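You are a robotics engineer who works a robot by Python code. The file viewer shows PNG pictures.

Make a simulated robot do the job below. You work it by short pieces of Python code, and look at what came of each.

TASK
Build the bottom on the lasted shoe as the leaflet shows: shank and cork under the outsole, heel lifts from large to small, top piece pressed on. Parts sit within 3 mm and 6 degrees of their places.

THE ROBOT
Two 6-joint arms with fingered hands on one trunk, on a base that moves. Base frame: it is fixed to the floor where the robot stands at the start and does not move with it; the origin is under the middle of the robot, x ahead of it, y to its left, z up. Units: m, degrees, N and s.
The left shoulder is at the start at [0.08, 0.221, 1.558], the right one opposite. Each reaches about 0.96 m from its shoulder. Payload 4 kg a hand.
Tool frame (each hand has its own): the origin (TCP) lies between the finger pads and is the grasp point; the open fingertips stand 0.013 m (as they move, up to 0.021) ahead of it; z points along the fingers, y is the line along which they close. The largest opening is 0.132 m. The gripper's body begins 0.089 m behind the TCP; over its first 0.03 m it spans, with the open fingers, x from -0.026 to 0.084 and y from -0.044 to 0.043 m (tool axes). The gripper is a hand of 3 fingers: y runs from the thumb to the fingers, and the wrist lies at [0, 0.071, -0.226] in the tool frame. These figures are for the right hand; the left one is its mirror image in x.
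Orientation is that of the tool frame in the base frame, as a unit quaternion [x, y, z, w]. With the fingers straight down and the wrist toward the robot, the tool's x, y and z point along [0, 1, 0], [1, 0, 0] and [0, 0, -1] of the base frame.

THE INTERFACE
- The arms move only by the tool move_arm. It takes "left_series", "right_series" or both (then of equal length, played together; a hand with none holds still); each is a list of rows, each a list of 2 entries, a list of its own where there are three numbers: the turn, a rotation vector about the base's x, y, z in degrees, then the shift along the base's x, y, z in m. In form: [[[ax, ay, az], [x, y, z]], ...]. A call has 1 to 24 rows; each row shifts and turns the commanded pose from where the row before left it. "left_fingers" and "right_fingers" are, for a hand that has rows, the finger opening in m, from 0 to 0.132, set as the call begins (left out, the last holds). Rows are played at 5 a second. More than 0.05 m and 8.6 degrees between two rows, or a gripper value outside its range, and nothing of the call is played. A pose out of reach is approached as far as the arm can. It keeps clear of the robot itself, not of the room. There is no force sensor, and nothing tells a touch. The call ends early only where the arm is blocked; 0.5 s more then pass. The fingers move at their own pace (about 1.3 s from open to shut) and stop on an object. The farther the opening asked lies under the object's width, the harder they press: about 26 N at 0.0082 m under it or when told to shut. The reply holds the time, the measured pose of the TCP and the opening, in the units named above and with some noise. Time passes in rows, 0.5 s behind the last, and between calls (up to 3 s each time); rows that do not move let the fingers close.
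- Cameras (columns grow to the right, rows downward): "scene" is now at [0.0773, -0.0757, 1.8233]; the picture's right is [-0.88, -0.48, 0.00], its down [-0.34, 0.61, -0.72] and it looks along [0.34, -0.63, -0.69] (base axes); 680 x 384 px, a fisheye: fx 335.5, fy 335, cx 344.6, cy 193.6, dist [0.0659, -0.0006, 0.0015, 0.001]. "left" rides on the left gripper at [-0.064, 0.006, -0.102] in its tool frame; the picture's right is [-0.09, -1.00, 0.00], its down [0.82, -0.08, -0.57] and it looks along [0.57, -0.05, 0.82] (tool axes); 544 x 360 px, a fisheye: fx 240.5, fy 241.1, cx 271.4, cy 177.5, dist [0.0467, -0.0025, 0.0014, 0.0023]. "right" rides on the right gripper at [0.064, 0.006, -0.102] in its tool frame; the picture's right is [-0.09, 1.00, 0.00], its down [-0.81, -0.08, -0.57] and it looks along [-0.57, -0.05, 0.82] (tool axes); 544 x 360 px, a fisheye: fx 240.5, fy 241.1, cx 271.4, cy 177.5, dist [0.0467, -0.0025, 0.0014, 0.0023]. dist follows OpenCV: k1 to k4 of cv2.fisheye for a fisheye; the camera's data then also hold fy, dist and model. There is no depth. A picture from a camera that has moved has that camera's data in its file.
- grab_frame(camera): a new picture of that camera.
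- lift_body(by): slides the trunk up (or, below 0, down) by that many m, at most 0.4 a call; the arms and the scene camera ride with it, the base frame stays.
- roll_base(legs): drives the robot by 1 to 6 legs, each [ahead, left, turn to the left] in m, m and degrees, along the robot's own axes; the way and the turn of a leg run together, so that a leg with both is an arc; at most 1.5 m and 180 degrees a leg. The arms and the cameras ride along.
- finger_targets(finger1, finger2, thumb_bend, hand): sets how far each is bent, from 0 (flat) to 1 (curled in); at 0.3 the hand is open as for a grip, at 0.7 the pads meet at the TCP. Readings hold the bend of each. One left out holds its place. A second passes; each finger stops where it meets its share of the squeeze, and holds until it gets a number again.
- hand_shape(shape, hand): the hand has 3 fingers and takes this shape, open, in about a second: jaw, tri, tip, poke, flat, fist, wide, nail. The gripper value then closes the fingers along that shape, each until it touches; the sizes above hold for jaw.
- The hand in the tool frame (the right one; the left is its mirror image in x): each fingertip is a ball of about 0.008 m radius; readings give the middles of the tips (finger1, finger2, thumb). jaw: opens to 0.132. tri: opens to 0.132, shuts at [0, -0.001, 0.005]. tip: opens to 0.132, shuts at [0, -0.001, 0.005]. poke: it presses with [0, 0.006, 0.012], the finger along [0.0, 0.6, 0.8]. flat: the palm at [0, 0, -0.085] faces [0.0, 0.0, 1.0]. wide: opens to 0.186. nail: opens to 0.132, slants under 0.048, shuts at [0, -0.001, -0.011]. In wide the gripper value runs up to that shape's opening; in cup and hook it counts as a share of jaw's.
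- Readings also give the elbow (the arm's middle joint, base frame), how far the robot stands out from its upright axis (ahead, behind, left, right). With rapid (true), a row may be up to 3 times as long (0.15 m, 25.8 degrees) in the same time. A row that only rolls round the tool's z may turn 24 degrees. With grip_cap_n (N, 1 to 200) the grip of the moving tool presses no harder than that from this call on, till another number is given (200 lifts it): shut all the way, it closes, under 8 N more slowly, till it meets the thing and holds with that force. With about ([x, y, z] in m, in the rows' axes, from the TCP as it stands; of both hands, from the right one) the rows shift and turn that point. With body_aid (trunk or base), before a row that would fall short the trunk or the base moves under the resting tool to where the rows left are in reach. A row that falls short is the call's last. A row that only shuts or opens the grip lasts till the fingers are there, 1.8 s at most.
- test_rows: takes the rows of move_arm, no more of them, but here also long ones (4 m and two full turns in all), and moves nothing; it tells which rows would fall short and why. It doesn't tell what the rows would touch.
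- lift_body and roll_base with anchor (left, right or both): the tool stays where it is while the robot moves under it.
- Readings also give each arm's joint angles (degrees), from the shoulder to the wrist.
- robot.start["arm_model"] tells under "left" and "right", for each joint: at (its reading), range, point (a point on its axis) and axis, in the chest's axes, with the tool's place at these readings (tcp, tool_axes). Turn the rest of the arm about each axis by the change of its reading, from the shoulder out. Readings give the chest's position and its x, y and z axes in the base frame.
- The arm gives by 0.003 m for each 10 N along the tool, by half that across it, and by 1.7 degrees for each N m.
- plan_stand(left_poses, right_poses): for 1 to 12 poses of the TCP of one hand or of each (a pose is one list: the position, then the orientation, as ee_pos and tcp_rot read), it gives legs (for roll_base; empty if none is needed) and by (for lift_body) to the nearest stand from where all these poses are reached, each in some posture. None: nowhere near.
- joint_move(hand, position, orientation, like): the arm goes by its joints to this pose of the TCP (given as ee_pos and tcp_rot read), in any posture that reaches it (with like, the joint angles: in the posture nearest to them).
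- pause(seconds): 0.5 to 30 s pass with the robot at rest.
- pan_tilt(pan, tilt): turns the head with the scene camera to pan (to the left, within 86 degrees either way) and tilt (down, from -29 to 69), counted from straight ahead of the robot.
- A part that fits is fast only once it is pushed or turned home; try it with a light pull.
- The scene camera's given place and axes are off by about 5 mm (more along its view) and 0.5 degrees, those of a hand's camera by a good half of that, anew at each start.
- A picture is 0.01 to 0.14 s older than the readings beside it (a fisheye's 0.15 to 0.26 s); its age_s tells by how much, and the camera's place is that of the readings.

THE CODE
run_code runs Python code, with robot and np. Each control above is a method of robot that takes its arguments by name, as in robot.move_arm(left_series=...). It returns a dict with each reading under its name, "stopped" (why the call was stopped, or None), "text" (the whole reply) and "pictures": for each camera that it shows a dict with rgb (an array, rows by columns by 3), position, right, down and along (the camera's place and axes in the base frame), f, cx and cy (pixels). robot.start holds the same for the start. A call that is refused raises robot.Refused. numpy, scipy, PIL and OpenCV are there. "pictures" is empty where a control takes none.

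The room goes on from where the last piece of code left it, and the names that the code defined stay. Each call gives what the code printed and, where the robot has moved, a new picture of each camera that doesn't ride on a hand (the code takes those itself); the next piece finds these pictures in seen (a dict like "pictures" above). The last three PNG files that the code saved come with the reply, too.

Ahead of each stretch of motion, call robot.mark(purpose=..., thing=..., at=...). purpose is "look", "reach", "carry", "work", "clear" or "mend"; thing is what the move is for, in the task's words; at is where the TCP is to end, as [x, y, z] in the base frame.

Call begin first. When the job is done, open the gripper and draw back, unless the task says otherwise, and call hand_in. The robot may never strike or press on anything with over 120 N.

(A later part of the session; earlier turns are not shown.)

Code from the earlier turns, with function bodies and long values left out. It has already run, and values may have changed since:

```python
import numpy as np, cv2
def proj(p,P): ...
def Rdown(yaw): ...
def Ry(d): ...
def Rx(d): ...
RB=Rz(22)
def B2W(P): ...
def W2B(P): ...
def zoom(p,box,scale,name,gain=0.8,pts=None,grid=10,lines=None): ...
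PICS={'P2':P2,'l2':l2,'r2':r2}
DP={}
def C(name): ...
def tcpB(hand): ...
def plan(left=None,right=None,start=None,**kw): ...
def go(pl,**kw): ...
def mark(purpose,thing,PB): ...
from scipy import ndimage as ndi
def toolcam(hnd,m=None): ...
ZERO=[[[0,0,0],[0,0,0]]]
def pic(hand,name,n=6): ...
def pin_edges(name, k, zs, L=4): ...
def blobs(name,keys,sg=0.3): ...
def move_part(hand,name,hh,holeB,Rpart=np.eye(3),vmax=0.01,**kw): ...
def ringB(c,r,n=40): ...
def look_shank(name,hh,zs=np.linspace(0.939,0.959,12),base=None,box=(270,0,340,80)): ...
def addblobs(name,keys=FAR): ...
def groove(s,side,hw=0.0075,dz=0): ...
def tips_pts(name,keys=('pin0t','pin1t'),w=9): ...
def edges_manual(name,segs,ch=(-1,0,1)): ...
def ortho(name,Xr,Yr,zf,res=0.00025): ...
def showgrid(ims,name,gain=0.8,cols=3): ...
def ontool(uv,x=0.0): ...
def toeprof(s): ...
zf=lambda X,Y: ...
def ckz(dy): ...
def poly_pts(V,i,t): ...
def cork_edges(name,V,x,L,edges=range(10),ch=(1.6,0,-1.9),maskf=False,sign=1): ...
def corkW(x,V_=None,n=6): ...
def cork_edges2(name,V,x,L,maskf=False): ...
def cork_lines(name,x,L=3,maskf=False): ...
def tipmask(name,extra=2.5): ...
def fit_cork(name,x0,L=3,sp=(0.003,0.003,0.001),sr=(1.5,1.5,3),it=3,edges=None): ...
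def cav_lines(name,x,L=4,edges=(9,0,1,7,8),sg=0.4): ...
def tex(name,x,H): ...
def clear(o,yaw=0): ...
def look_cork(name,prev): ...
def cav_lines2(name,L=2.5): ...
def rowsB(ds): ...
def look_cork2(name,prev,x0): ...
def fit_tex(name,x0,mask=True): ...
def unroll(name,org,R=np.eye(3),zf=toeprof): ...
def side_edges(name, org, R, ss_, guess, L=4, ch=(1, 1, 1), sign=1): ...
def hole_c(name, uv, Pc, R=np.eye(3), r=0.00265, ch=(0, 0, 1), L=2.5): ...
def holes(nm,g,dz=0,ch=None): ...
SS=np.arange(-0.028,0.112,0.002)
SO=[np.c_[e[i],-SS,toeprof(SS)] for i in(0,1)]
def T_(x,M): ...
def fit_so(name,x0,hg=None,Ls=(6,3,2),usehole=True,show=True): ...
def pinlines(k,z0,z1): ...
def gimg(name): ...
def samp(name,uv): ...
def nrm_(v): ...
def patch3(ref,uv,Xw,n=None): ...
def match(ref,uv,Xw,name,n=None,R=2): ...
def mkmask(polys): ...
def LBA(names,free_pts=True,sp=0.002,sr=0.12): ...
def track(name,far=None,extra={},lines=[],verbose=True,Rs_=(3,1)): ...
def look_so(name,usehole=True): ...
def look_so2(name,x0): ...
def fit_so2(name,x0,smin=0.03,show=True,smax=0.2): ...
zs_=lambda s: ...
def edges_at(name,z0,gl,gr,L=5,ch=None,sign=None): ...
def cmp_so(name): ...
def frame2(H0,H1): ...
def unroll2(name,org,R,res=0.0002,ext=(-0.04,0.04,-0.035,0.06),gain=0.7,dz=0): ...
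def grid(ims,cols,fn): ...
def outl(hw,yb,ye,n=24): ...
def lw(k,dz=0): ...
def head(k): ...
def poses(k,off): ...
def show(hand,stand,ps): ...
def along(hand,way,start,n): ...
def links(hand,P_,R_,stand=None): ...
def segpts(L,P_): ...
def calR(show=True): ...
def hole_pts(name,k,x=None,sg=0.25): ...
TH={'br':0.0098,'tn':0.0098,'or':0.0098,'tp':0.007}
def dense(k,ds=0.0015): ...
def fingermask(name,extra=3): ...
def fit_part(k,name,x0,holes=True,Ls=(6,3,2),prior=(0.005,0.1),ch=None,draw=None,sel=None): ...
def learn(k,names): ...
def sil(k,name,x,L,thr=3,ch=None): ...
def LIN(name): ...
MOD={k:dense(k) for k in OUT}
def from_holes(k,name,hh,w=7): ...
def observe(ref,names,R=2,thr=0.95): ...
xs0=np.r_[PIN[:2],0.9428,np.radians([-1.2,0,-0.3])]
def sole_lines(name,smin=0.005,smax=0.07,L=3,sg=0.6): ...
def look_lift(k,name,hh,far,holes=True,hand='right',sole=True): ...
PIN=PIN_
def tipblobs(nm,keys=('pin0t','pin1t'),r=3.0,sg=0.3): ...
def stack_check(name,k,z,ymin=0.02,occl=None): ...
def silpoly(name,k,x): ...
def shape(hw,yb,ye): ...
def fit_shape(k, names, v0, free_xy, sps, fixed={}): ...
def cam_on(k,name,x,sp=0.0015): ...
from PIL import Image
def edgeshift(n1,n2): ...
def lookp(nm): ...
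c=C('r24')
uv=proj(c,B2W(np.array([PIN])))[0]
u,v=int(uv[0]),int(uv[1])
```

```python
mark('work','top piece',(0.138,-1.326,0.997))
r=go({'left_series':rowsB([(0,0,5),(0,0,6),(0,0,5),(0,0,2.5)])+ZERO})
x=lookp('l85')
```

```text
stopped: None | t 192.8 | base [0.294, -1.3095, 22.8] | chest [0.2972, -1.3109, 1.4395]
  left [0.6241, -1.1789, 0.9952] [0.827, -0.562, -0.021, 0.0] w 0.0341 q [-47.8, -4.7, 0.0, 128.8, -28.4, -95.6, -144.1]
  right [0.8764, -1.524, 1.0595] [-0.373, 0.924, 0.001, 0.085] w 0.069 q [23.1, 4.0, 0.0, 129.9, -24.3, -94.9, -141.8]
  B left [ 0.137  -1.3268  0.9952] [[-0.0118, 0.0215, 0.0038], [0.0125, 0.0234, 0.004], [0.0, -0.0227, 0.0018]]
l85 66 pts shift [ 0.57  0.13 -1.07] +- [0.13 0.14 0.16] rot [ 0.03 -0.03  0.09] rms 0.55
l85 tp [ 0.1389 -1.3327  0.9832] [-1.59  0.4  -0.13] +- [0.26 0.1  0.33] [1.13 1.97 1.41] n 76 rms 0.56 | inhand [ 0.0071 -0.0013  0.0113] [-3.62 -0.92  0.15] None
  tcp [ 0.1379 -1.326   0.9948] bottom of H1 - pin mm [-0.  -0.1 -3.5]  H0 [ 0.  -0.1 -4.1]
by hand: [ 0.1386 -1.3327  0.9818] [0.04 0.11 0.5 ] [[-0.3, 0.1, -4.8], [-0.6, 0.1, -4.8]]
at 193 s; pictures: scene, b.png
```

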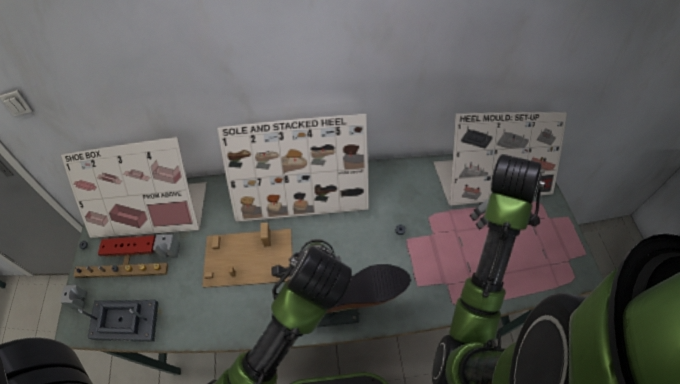

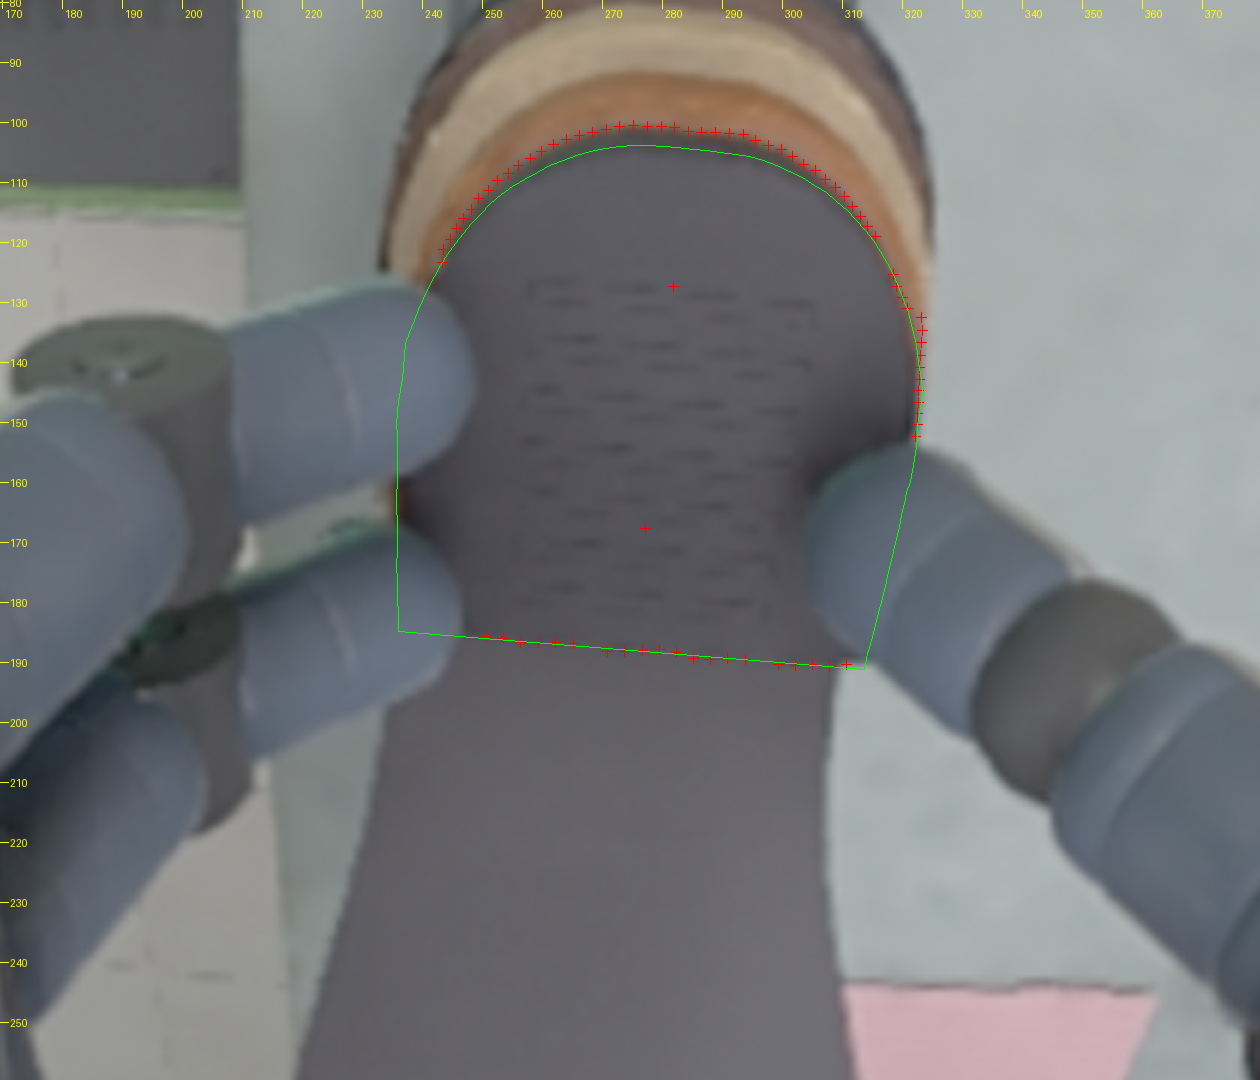

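```python
print(list(MOD),TH)
xr=np.array([0.139,-1.3327,0.9832,0,0,0.])
for nm in('l81','l82','l83','l84','l85'):
    c=C(nm); A,q,n,ok=sil('tp',nm,xr,2); e=((q-proj(c,B2W(T_(xr,A))))*n).sum(1)
    rear=ok&(A[:,1]>0.03); br=ok&(A[:,1]<-0.011)
    prof=np.array([(u,np.mean(PICS[nm]['rgb'][:,u-3:u+4].astype(float),axis=(1,))) for u in(278,)],dtype=object)[0][1]
    g=ndi.gaussian_filter1d(prof.sum(1),0.7,order=1)
    def pk(lo,hi):
        i=lo+np.argmin(g[lo:hi]); a,b,c_=g[i-1:i+2]; return i+0.5*(a-c_)/(a-2*b+c_)
    print(nm,'rear %.2f breast %.2f (n %d)'%(e[rear].mean(),e[br].mean(),br.sum()),' orange rear edge %.2f piece rear edge %.2f diff %.2f'%(pk(87,95),pk(97,104),pk(97,104)-pk(87,95)))
```

```text
['br', 'tn', 'or', 'tp', 'tmp'] {'br': 0.0098, 'tn': 0.0098, 'or': 0.0098, 'tp': 0.007, 'tmp': np.float64(0.007042658180396343)}
l81 rear -0.37 breast 1.48 (n 16)  orange rear edge 90.54 piece rear edge 100.43 diff 9.89
l82 rear 0.65 breast -0.55 (n 20)  orange rear edge 91.52 piece rear edge 100.39 diff 8.87
l83 rear 0.05 breast 0.27 (n 21)  orange rear edge 91.15 piece rear edge 100.78 diff 9.64
l84 rear 0.04 breast 0.34 (n 22)  orange rear edge 91.35 piece rear edge 101.04 diff 9.70
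l85 rear 0.01 breast 0.31 (n 20)  orange rear edge 91.27 piece rear edge 100.70 diff 9.43
at 193 s; pictures: none, as the robot has not moved
```

```python
P0,R0=tcpB('left')
Rt=Rx(-20)@Rdown(180); print(Rt[:,2])
pl=plan(left=[((0.137,-1.315,1.02),R0),((0.135,-1.18,1.025),Rt)],vmax=0.035)
print(robot.test_rows(**pl)['text'][:600])
```

```text
[ 0.     -0.342  -0.9397]
left rows 6 max [7.853 0.04 ] min margin 2.1 end q [  -0.  -21.    0.  145.   16.  -83. -169.]
every row is in reach
left fingertips at the last pose, as now bent (base frame): [[0.544, -1.041, 1.019], [0.551, -1.062, 1.028], [0.589, -1.034, 1.026]]
at 193 s; pictures: scene
```

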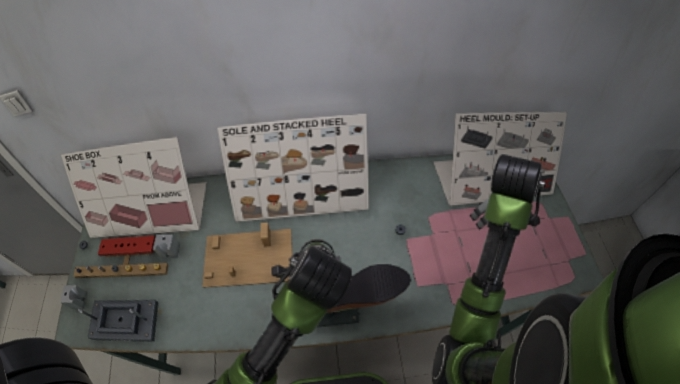

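```python
tc=toolcam('left')
def campred(P,R):
    c=dict(C('l85')); Rw=RB@R
    c['position']=B2W(P)+Rw@tc['position']
    for k in('right','down','along'): c[k]=Rw@tc[k]
    return c
for P,R in(((0.135,-1.18,1.025),Rdown(180)),((0.15,-1.18,1.02),Rx(-10)@Rdown(180)),((0.16,-1.18,1.02),Rx(-15)@Rdown(180)),((0.15,-1.19,1.02),Rx(-15)@Rdown(185)),((0.17,-1.19,1.02),Rx(-15)@Rdown(175)),((0.15,-1.19,1.02),Ry(-10)@Rx(-15)@Rdown(180))):
    pl=plan(left=[((0.137,-1.315,1.02),R0),(P,R)],vmax=0.035)
    c=campred(np.array(P),R); print('   ',W2B(c['position']).round(3),proj(c,B2W(np.array([[0.139,-1.296,0.975],[0.139,-1.57,0.93]]))).round(0).tolist())
```

```text
left rows 6 max [0.869 0.04 ] min margin 2.3 end q [ -21.  -17.    0.  145.  -13.  -89. -164.]
    [ 0.126 -1.115  1.123] [[267.0, 244.0], [256.0, 314.0]]
left rows 6 max [4.302 0.04 ] min margin 3.8 end q [ -10.  -17.    0.  143.    2.  -85. -166.]
    [ 0.141 -1.099  1.105] [[253.0, 225.0], [250.0, 281.0]]
left rows 6 max [6.068 0.041] min margin 4.3 end q [  -5.  -16.    0.  142.    9.  -84. -168.]
    [ 0.151 -1.092  1.098] [[243.0, 213.0], [246.0, 264.0]]
left rows 6 max [6.402 0.038] min margin 4.1 end q [  -9.  -17.    0.  143.    3.  -84. -160.]
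    [ 0.136 -1.103  1.098] [[245.0, 207.0], [236.0, 261.0]]
left rows 6 max [6.338 0.039] min margin 0.7 end q [  -6.  -14.    0.  140.   11.  -83. -171.]
    [ 0.167 -1.102  1.098] [[241.0, 209.0], [256.0, 263.0]]
left rows 6 max [7.323 0.038] min margin 1.6 end q [  -9.  -26.    0.  145.    5.  -68. -167.]
    [ 0.128 -1.102  1.095] [[245.0, 210.0], [244.0, 263.0]]
at 193 s; pictures: none, as the robot has not moved
```

```python
Pf=np.array((0.17,-1.185,1.018)); Rf=Rx(-15)@Rdown(183)
pl=plan(left=[((0.138,-1.315,1.02),R0),(Pf,Rf)],vmax=0.032)
pl['left_series']=ZERO*2+pl['left_series']
mark('clear','top piece',Pf)
r=go(pl,left_fingers=0.11)
p=pic('left','l86',16); DP['l86']=np.zeros(6)
Image.fromarray(np.clip(PICS['l86']['rgb'],0,255).astype(np.uint8)).resize((1088,720),Image.LANCZOS).save('a.png')
uv=proj(C('l86'),B2W(np.array([[0.139,-1.31,0.965]])))[0]; u,v=int(uv[0]),int(uv[1])
zoom(PICS['l86'],(u-50,v-50,u+50,v+50),11,'b.png',gain=0.55)
```

```text
left rows 7 max [5.376 0.034] min margin 6.7 end q [  -7.  -14.    0.  140.    6.  -84. -164.]
stopped: None | t 195.9 | base [0.2939, -1.3095, 22.8] | chest [0.2956, -1.3098, 1.4409]
  left [0.6037, -1.0334, 1.02] [0.836, -0.533, 0.107, 0.074] w 0.1116 q [-6.7, -14.7, 0.0, 140.9, 5.6, -84.6, -164.0]
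  right [0.877, -1.5216, 1.059] [-0.373, 0.924, 0.0, 0.085] w 0.069 q [23.1, 4.0, 0.0, 129.7, -24.3, -94.7, -141.7]
  B left [ 0.1726 -1.1843  1.02  ] [[-0.0123, 0.0633, 0.0064], [0.0128, 0.0635, 0.0052], [-0.0004, -0.0649, 0.0048]]
at 196 s; pictures: scene, a.png, b.png
```

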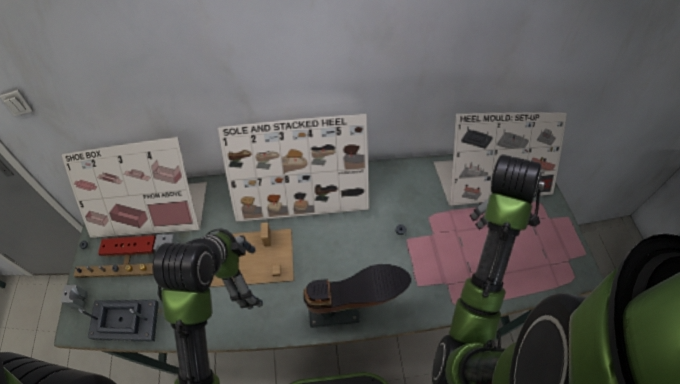

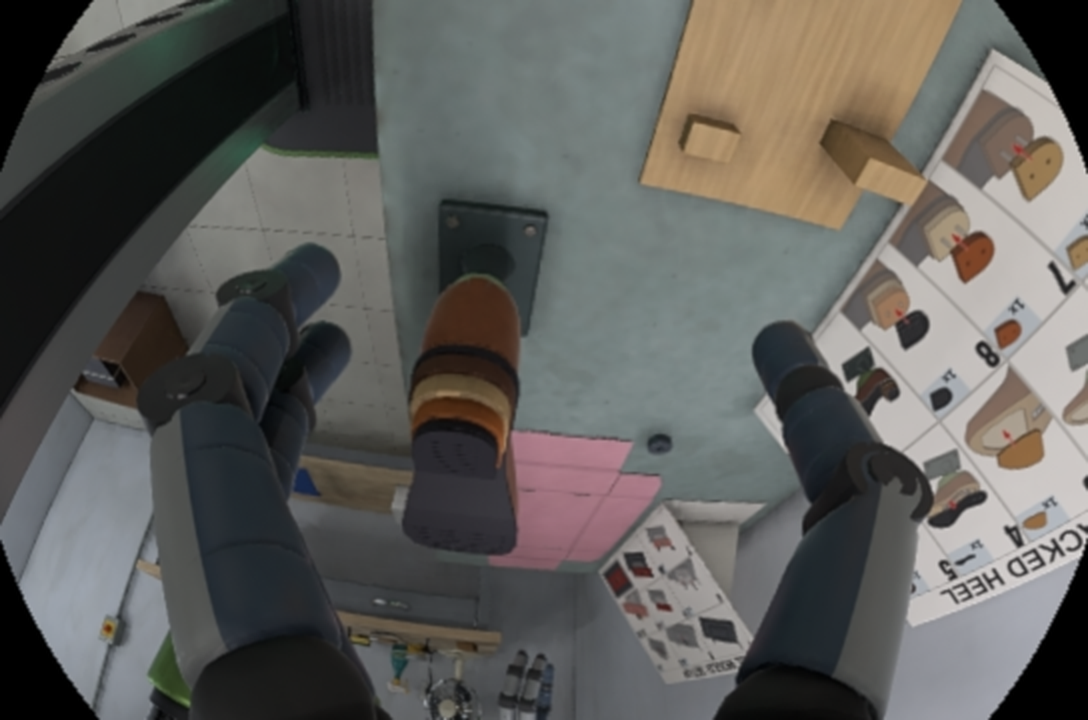

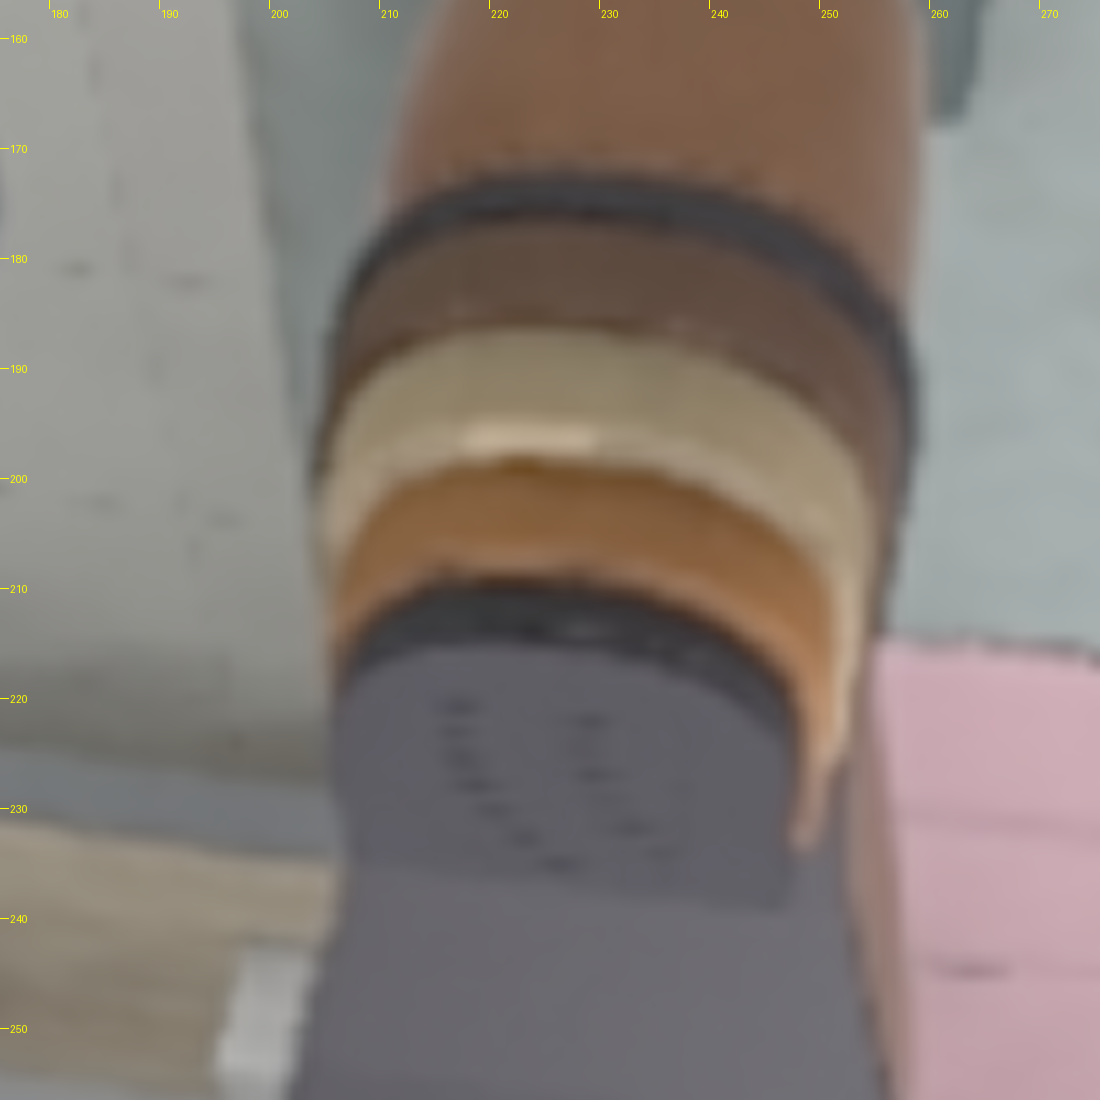

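```python
nm='l86'; c=C(nm)
print({k:(MOD[k][0][:,1].max().round(4),MOD[k][0][:,1].min().round(4),MOD[k][0][:,0].max().round(4)) for k in('br','tn','or','tp')})
img=LIN(nm)
def zfit(k,z0,c):
    A,N=MOD[k]; m=(A[:,1]>A[:,1].max()-0.006); A=A[m]+[PIN[0],PIN[1],z0]
    uv=proj(c,B2W(A)); d=proj(c,B2W(A+[0,0,0.001]))-uv; kk=np.linalg.norm(d,axis=1); n=d/kk[:,None]
    rgb=PICS[nm]['rgb'].astype(float); out=[]
    for u_,n_,k_ in zip(uv,n,kk):
        t=np.arange(-3,3.01,0.1); pts=u_+t[:,None]*n_
        v=np.stack([ndi.map_coordinates(rgb[:,:,ch],pts[:,::-1].T,order=3) for ch in range(3)],1)
        g=np.linalg.norm(np.gradient(v,axis=0),axis=1); out.append(t[np.argmax(g)]/k_)
    return z0+np.median(out)/1000,np.std(out),uv
L=[]
for k,z in(('br',0.9435),('tn',0.9535),('or',0.9640),('tp',0.9745),('tp',0.9815)):
    zz,sd,uv=zfit(k,z,c); print(k,z,round(zz,4),round(sd,2)); L.append(uv)
zoom(PICS[nm],(u-50,v-50,u+50,v+50),11,'b.png',gain=0.55,lines=L)
p=pic('scene','P10',12)
c2=C('P10') if 'P10' in DP else None
zoom(PICS['P10'],(285,245,425,335),8,'a.png',gain=0.6)
```

```text
{'br': (np.float64(0.046), np.float64(-0.0163), np.float64(0.0294)), 'tn': (np.float64(0.0427), np.float64(-0.0145), np.float64(0.027)), 'or': (np.float64(0.0394), np.float64(-0.0127), np.float64(0.0247)), 'tp': (np.float64(0.0368), np.float64(-0.0116), np.float64(0.0229))}
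br 0.9435 0.9427 0.81
tn 0.9535 0.9529 0.58
or 0.964 0.9642 0.95
tp 0.9745 0.975 0.84
tp 0.9815 0.9826 0.74
at 196 s; pictures: b.png, a.png
```

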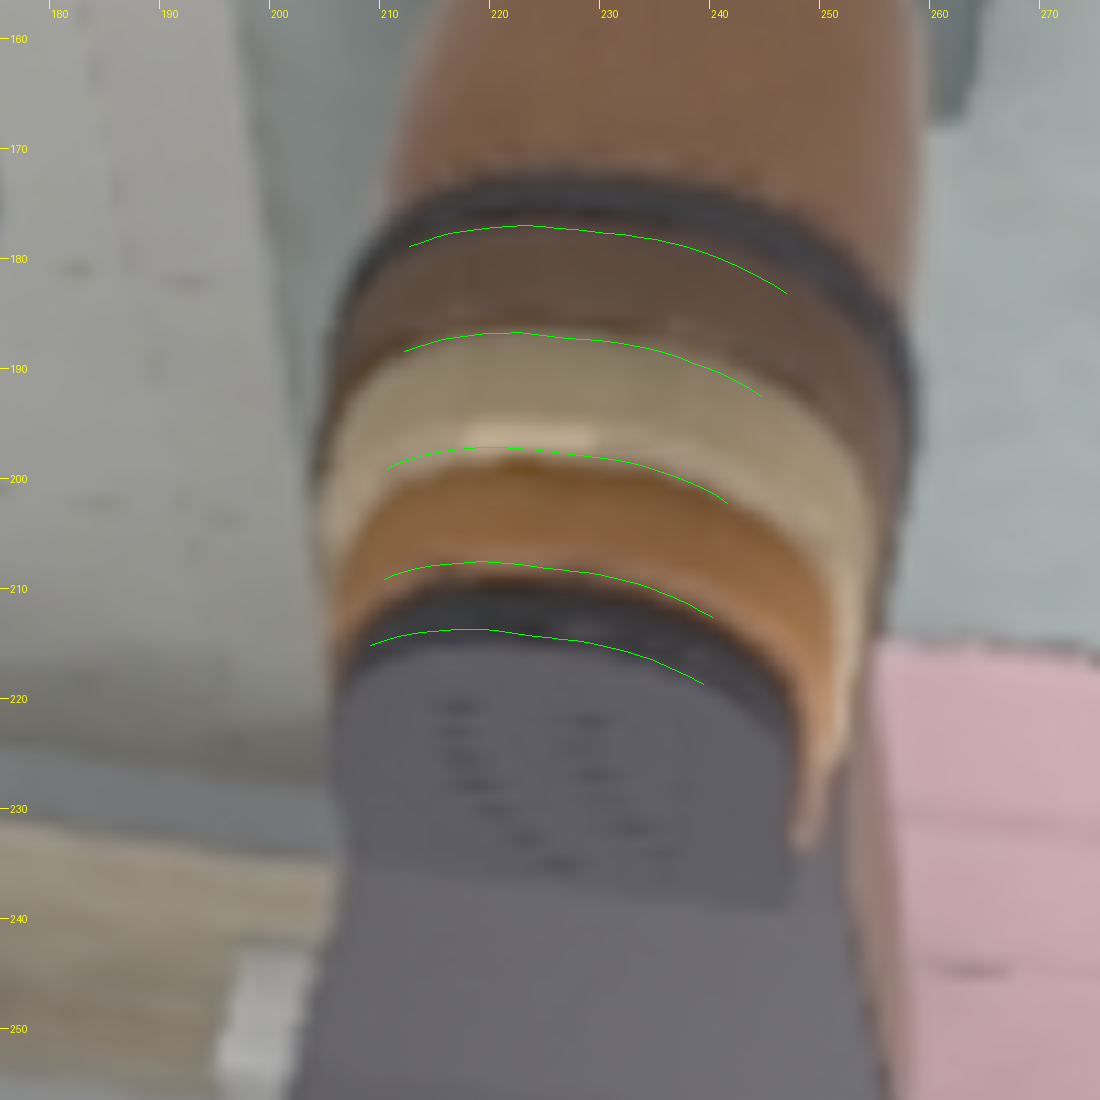

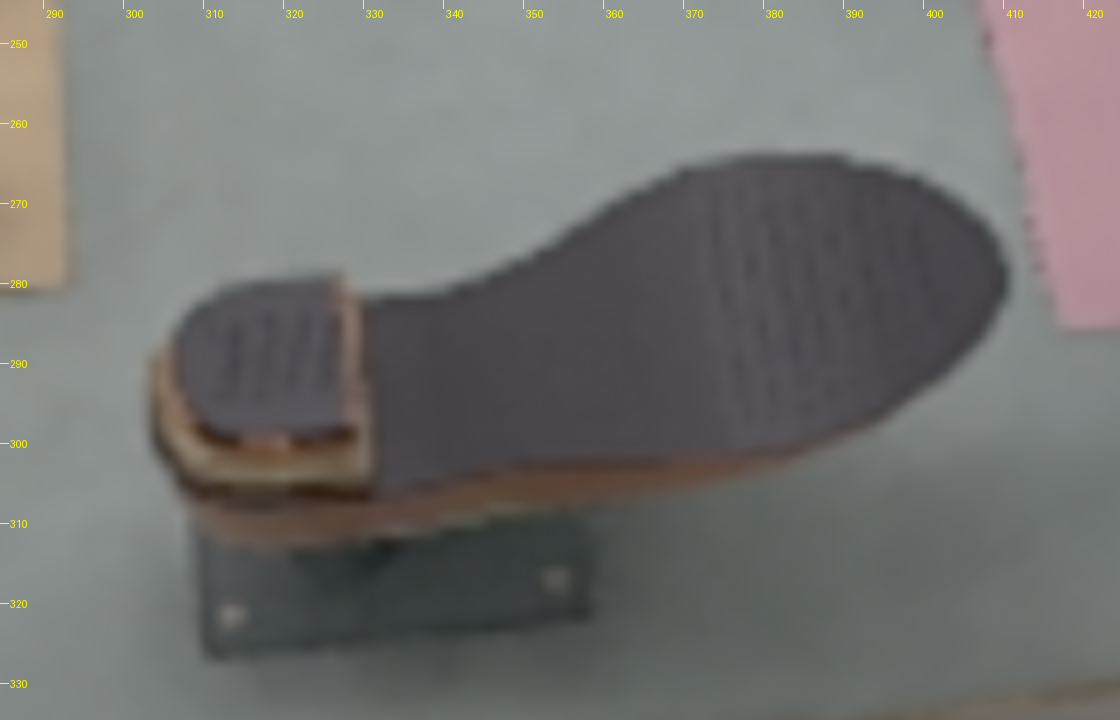

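```python
rgb=PICS['l86']['rgb'].astype(float)
for u0 in(216,234):
    print(u0,[ (v_,int(rgb[v_,u0-1:u0+2].sum(1).mean())) for v_ in range(169,220)])
a=PICS['P9']['rgb'].astype(np.float32).mean(2); b=PICS['P10']['rgb'].astype(np.float32).mean(2)
print(W2B(PICS['P9']['position']),W2B(PICS['P10']['position']))
def shift(box):
    x0,y0,x1,y1=box; T=a[y0:y1,x0:x1]; W=np.array([[1,0,x0],[0,1,y0]],np.float32)
    cc,W=cv2.findTransformECC(T,b,W,cv2.MOTION_TRANSLATION,(3,100,1e-5),None,1); return (W[:,2]-[x0,y0]).round(2),round(cc,3)
for n_,box in(('toe',(380,258,415,305)),('waist',(335,270,375,302)),('stand',(305,313,365,330)),('nut',(392,222,408,238)),('pink',(405,232,440,262)),('leaflet',(250,125,350,200)),('tray',(262,225,297,260)),('die',(85,295,150,340))):
    try: print(n_,shift(box))
    except Exception as e: print(n_,'fail')
Image.fromarray(np.clip(PICS['P10']['rgb'],0,255).astype(np.uint8)).resize((1360,768),Image.LANCZOS).save('a.png')
k0=[k for k in PICS if PICS[k]['cam']=='scene']; print(k0)
```

```text
216 [(169, 129), (170, 127), (171, 122), (172, 119), (173, 107), (174, 73), (175, 60), (176, 59), (177, 60), (178, 71), (179, 85), (180, 89), (181, 89), (182, 89), (183, 90), (184, 96), (185, 103), (186, 100), (187, 117), (188, 166), (189, 196), (190, 206), (191, 212), (192, 216), (193, 217), (194, 221), (195, 247), (196, 277), (197, 279), (198, 254), (199, 176), (200, 131), (201, 130), (202, 138), (203, 145), (204, 147), (205, 152), (206, 164), (207, 153), (208, 120), (209, 91), (210, 58), (211, 51), (212, 54), (213, 58), (214, 60), (215, 76), (216, 125), (217, 133), (218, 131), (219, 130)]
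234 [(169, 129), (170, 133), (171, 136), (172, 107), (173, 71), (174, 63), (175, 61), (176, 52), (177, 58), (178, 73), (179, 84), (180, 87), (181, 88), (182, 89), (183, 91), (184, 92), (185, 92), (186, 89), (187, 106), (188, 148), (189, 179), (190, 187), (191, 196), (192, 203), (193, 205), (194, 211), (195, 232), (196, 257), (197, 258), (198, 244), (199, 165), (200, 106), (201, 106), (202, 120), (203, 130), (204, 136), (205, 137), (206, 140), (207, 152), (208, 172), (209, 165), (210, 106), (211, 58), (212, 46), (213, 50), (214, 54), (215, 58), (216, 63), (217, 99), (218, 129), (219, 133)]
[-0.1152 -1.1188  1.6914] [-0.1118 -1.335   1.6914]
toe fail
waist (array([23.36, -4.19]), 0.249)
stand fail
nut fail
pink fail
leaflet (array([8.32, 0.54]), 0.231)
tray (array([1.6 , 2.09]), 0.197)
die fail
['P2', 'P3', 'P7', 'P8', 'P9', 'P10']
at 196 s; pictures: a.png
```

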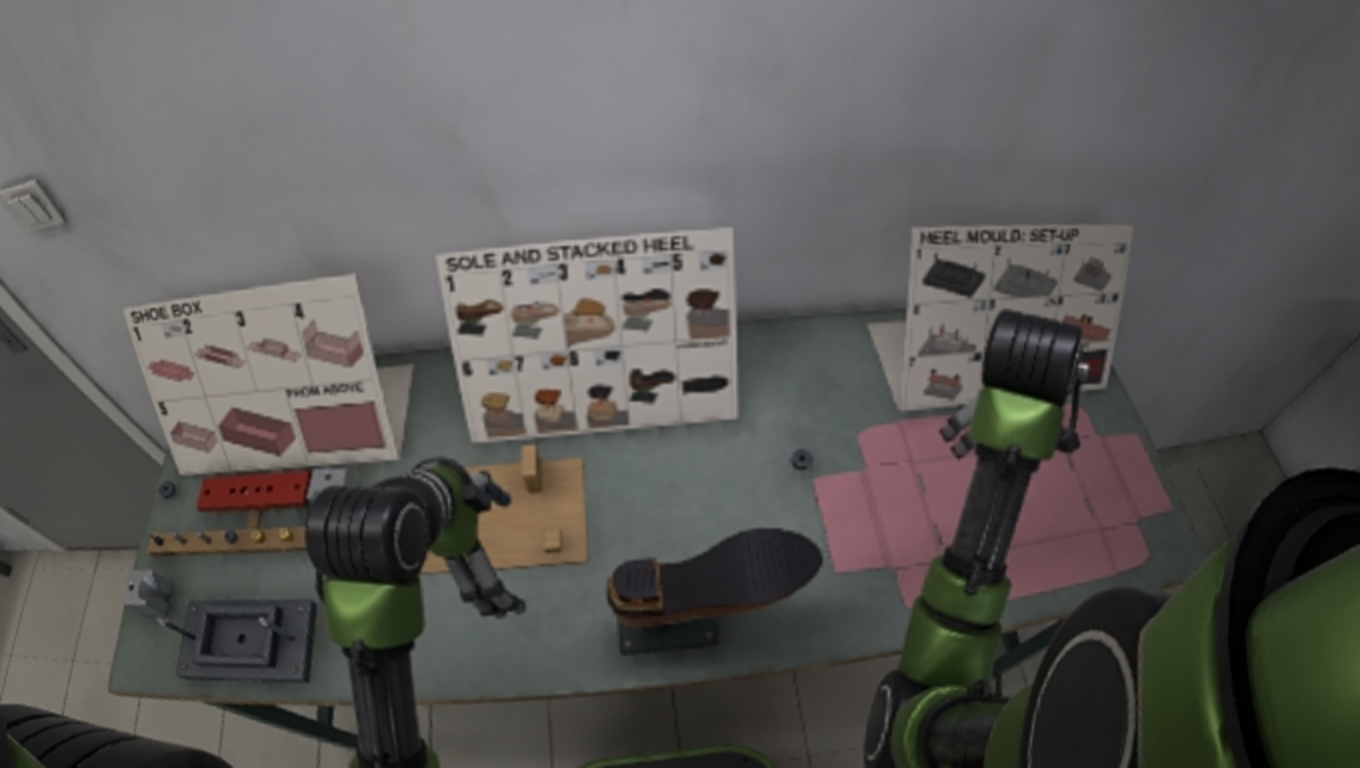

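```python
for nm in('l61','l69','l70','l79','l84','l85'):
    try:
        c=C(nm)
        for A,q,n,sg in sole_lines(nm,L=3,sg=1.2):
            uv=proj(c,B2W(A)); e=((q-uv)*n).sum(1); kx=((proj(c,B2W(A+[0.001,0,0]))-uv)*n).sum(1)
            for lo,hi in((-1.60,-1.46),(-1.46,-1.40),(-1.40,-1.30)):
                m=(A[:,1]>lo)&(A[:,1]<=hi)
                if m.sum()>5:
                    s=np.linalg.lstsq(np.c_[kx[m],np.ones(m.sum())],e[m],rcond=None)[0]; print(nm,lo,hi,m.sum(),'dx mm %.2f size px %.2f'%tuple(s))
    except Exception as ex: print(nm,ex)
```

```text
l61 -1.4 -1.3 12 dx mm -18.60 size px -36.13
l61 -1.4 -1.3 15 dx mm 9.29 size px -16.96
l69 -1.4 -1.3 16 dx mm 1.30 size px 1.52
l69 -1.4 -1.3 16 dx mm -7.35 size px 10.31
l70 -1.4 -1.3 21 dx mm -18.54 size px -22.14
l70 -1.4 -1.3 18 dx mm -9.39 size px 11.42
l79 -1.4 -1.3 13 dx mm -8.15 size px 10.39
l84 -1.4 -1.3 7 dx mm -5.23 size px -6.90
l84 -1.4 -1.3 17 dx mm 11.36 size px -13.77
l85 -1.4 -1.3 8 dx mm -5.11 size px -6.78
l85 -1.4 -1.3 17 dx mm 10.58 size px -12.84
at 196 s; pictures: none, as the robot has not moved
```

```python
print(SS.min(),SS.max())
for nm in('l60','l69','l70','l79','l84','l85'):
    c=C(nm); Ls_=sole_lines(nm,smin=0.0,smax=1,L=3)
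    A=np.vstack([l[0] for l in Ls_]); q=np.vstack([l[1] for l in Ls_]); n=np.vstack([l[2] for l in Ls_]); side=np.concatenate([np.full(len(l[0]),i) for i,l in enumerate(Ls_)])
    uv=proj(c,B2W(A)); e=((q-uv)*n).sum(1); kx=((proj(c,B2W(A+[0.001,0,0]))-uv)*n).sum(1)
    out=[]
    for lo,hi in((-1.53,-1.46),(-1.46,-1.41),(-1.41,-1.35)):
        m=(A[:,1]>lo)&(A[:,1]<=hi)&(np.abs(kx)>0.4); l_,r_=m&(side==0),m&(side==1)
        if l_.sum()>2 and r_.sum()>2: out.append((hi,round(float(np.median(e[l_]/kx[l_])+np.median(e[r_]/kx[r_]))/2,2)))
    print(nm,out)
c=C('l85'); zoom(PICS['l85'],(190,170,350,320),7,'a.png',gain=0.6,lines=[proj(c,B2W(T_(xs0,SO[i]))) for i in(0,1)])
```

```text
-0.028 0.10999999999999988
l60 [(-1.35, -1.32)]
l69 [(-1.41, 0.68), (-1.35, 0.23)]
l70 [(-1.41, 0.74), (-1.35, 0.25)]
l79 [(-1.41, 0.74), (-1.35, 0.41)]
l84 [(-1.41, 0.76), (-1.35, 0.39)]
l85 [(-1.41, 0.76), (-1.35, 0.36)]
at 196 s; pictures: a.png
```

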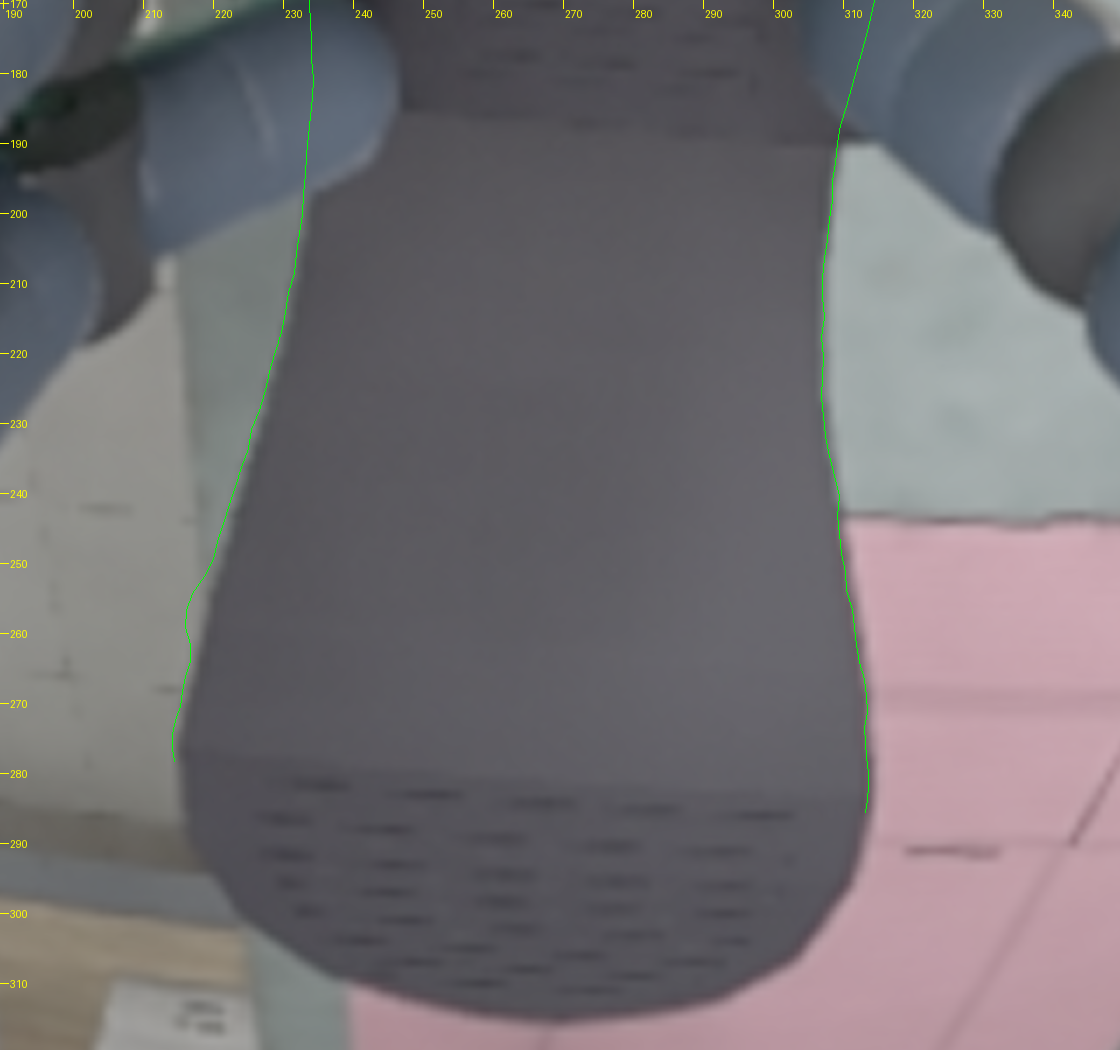

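Request:
hand_in()

```text
Handed in.
```

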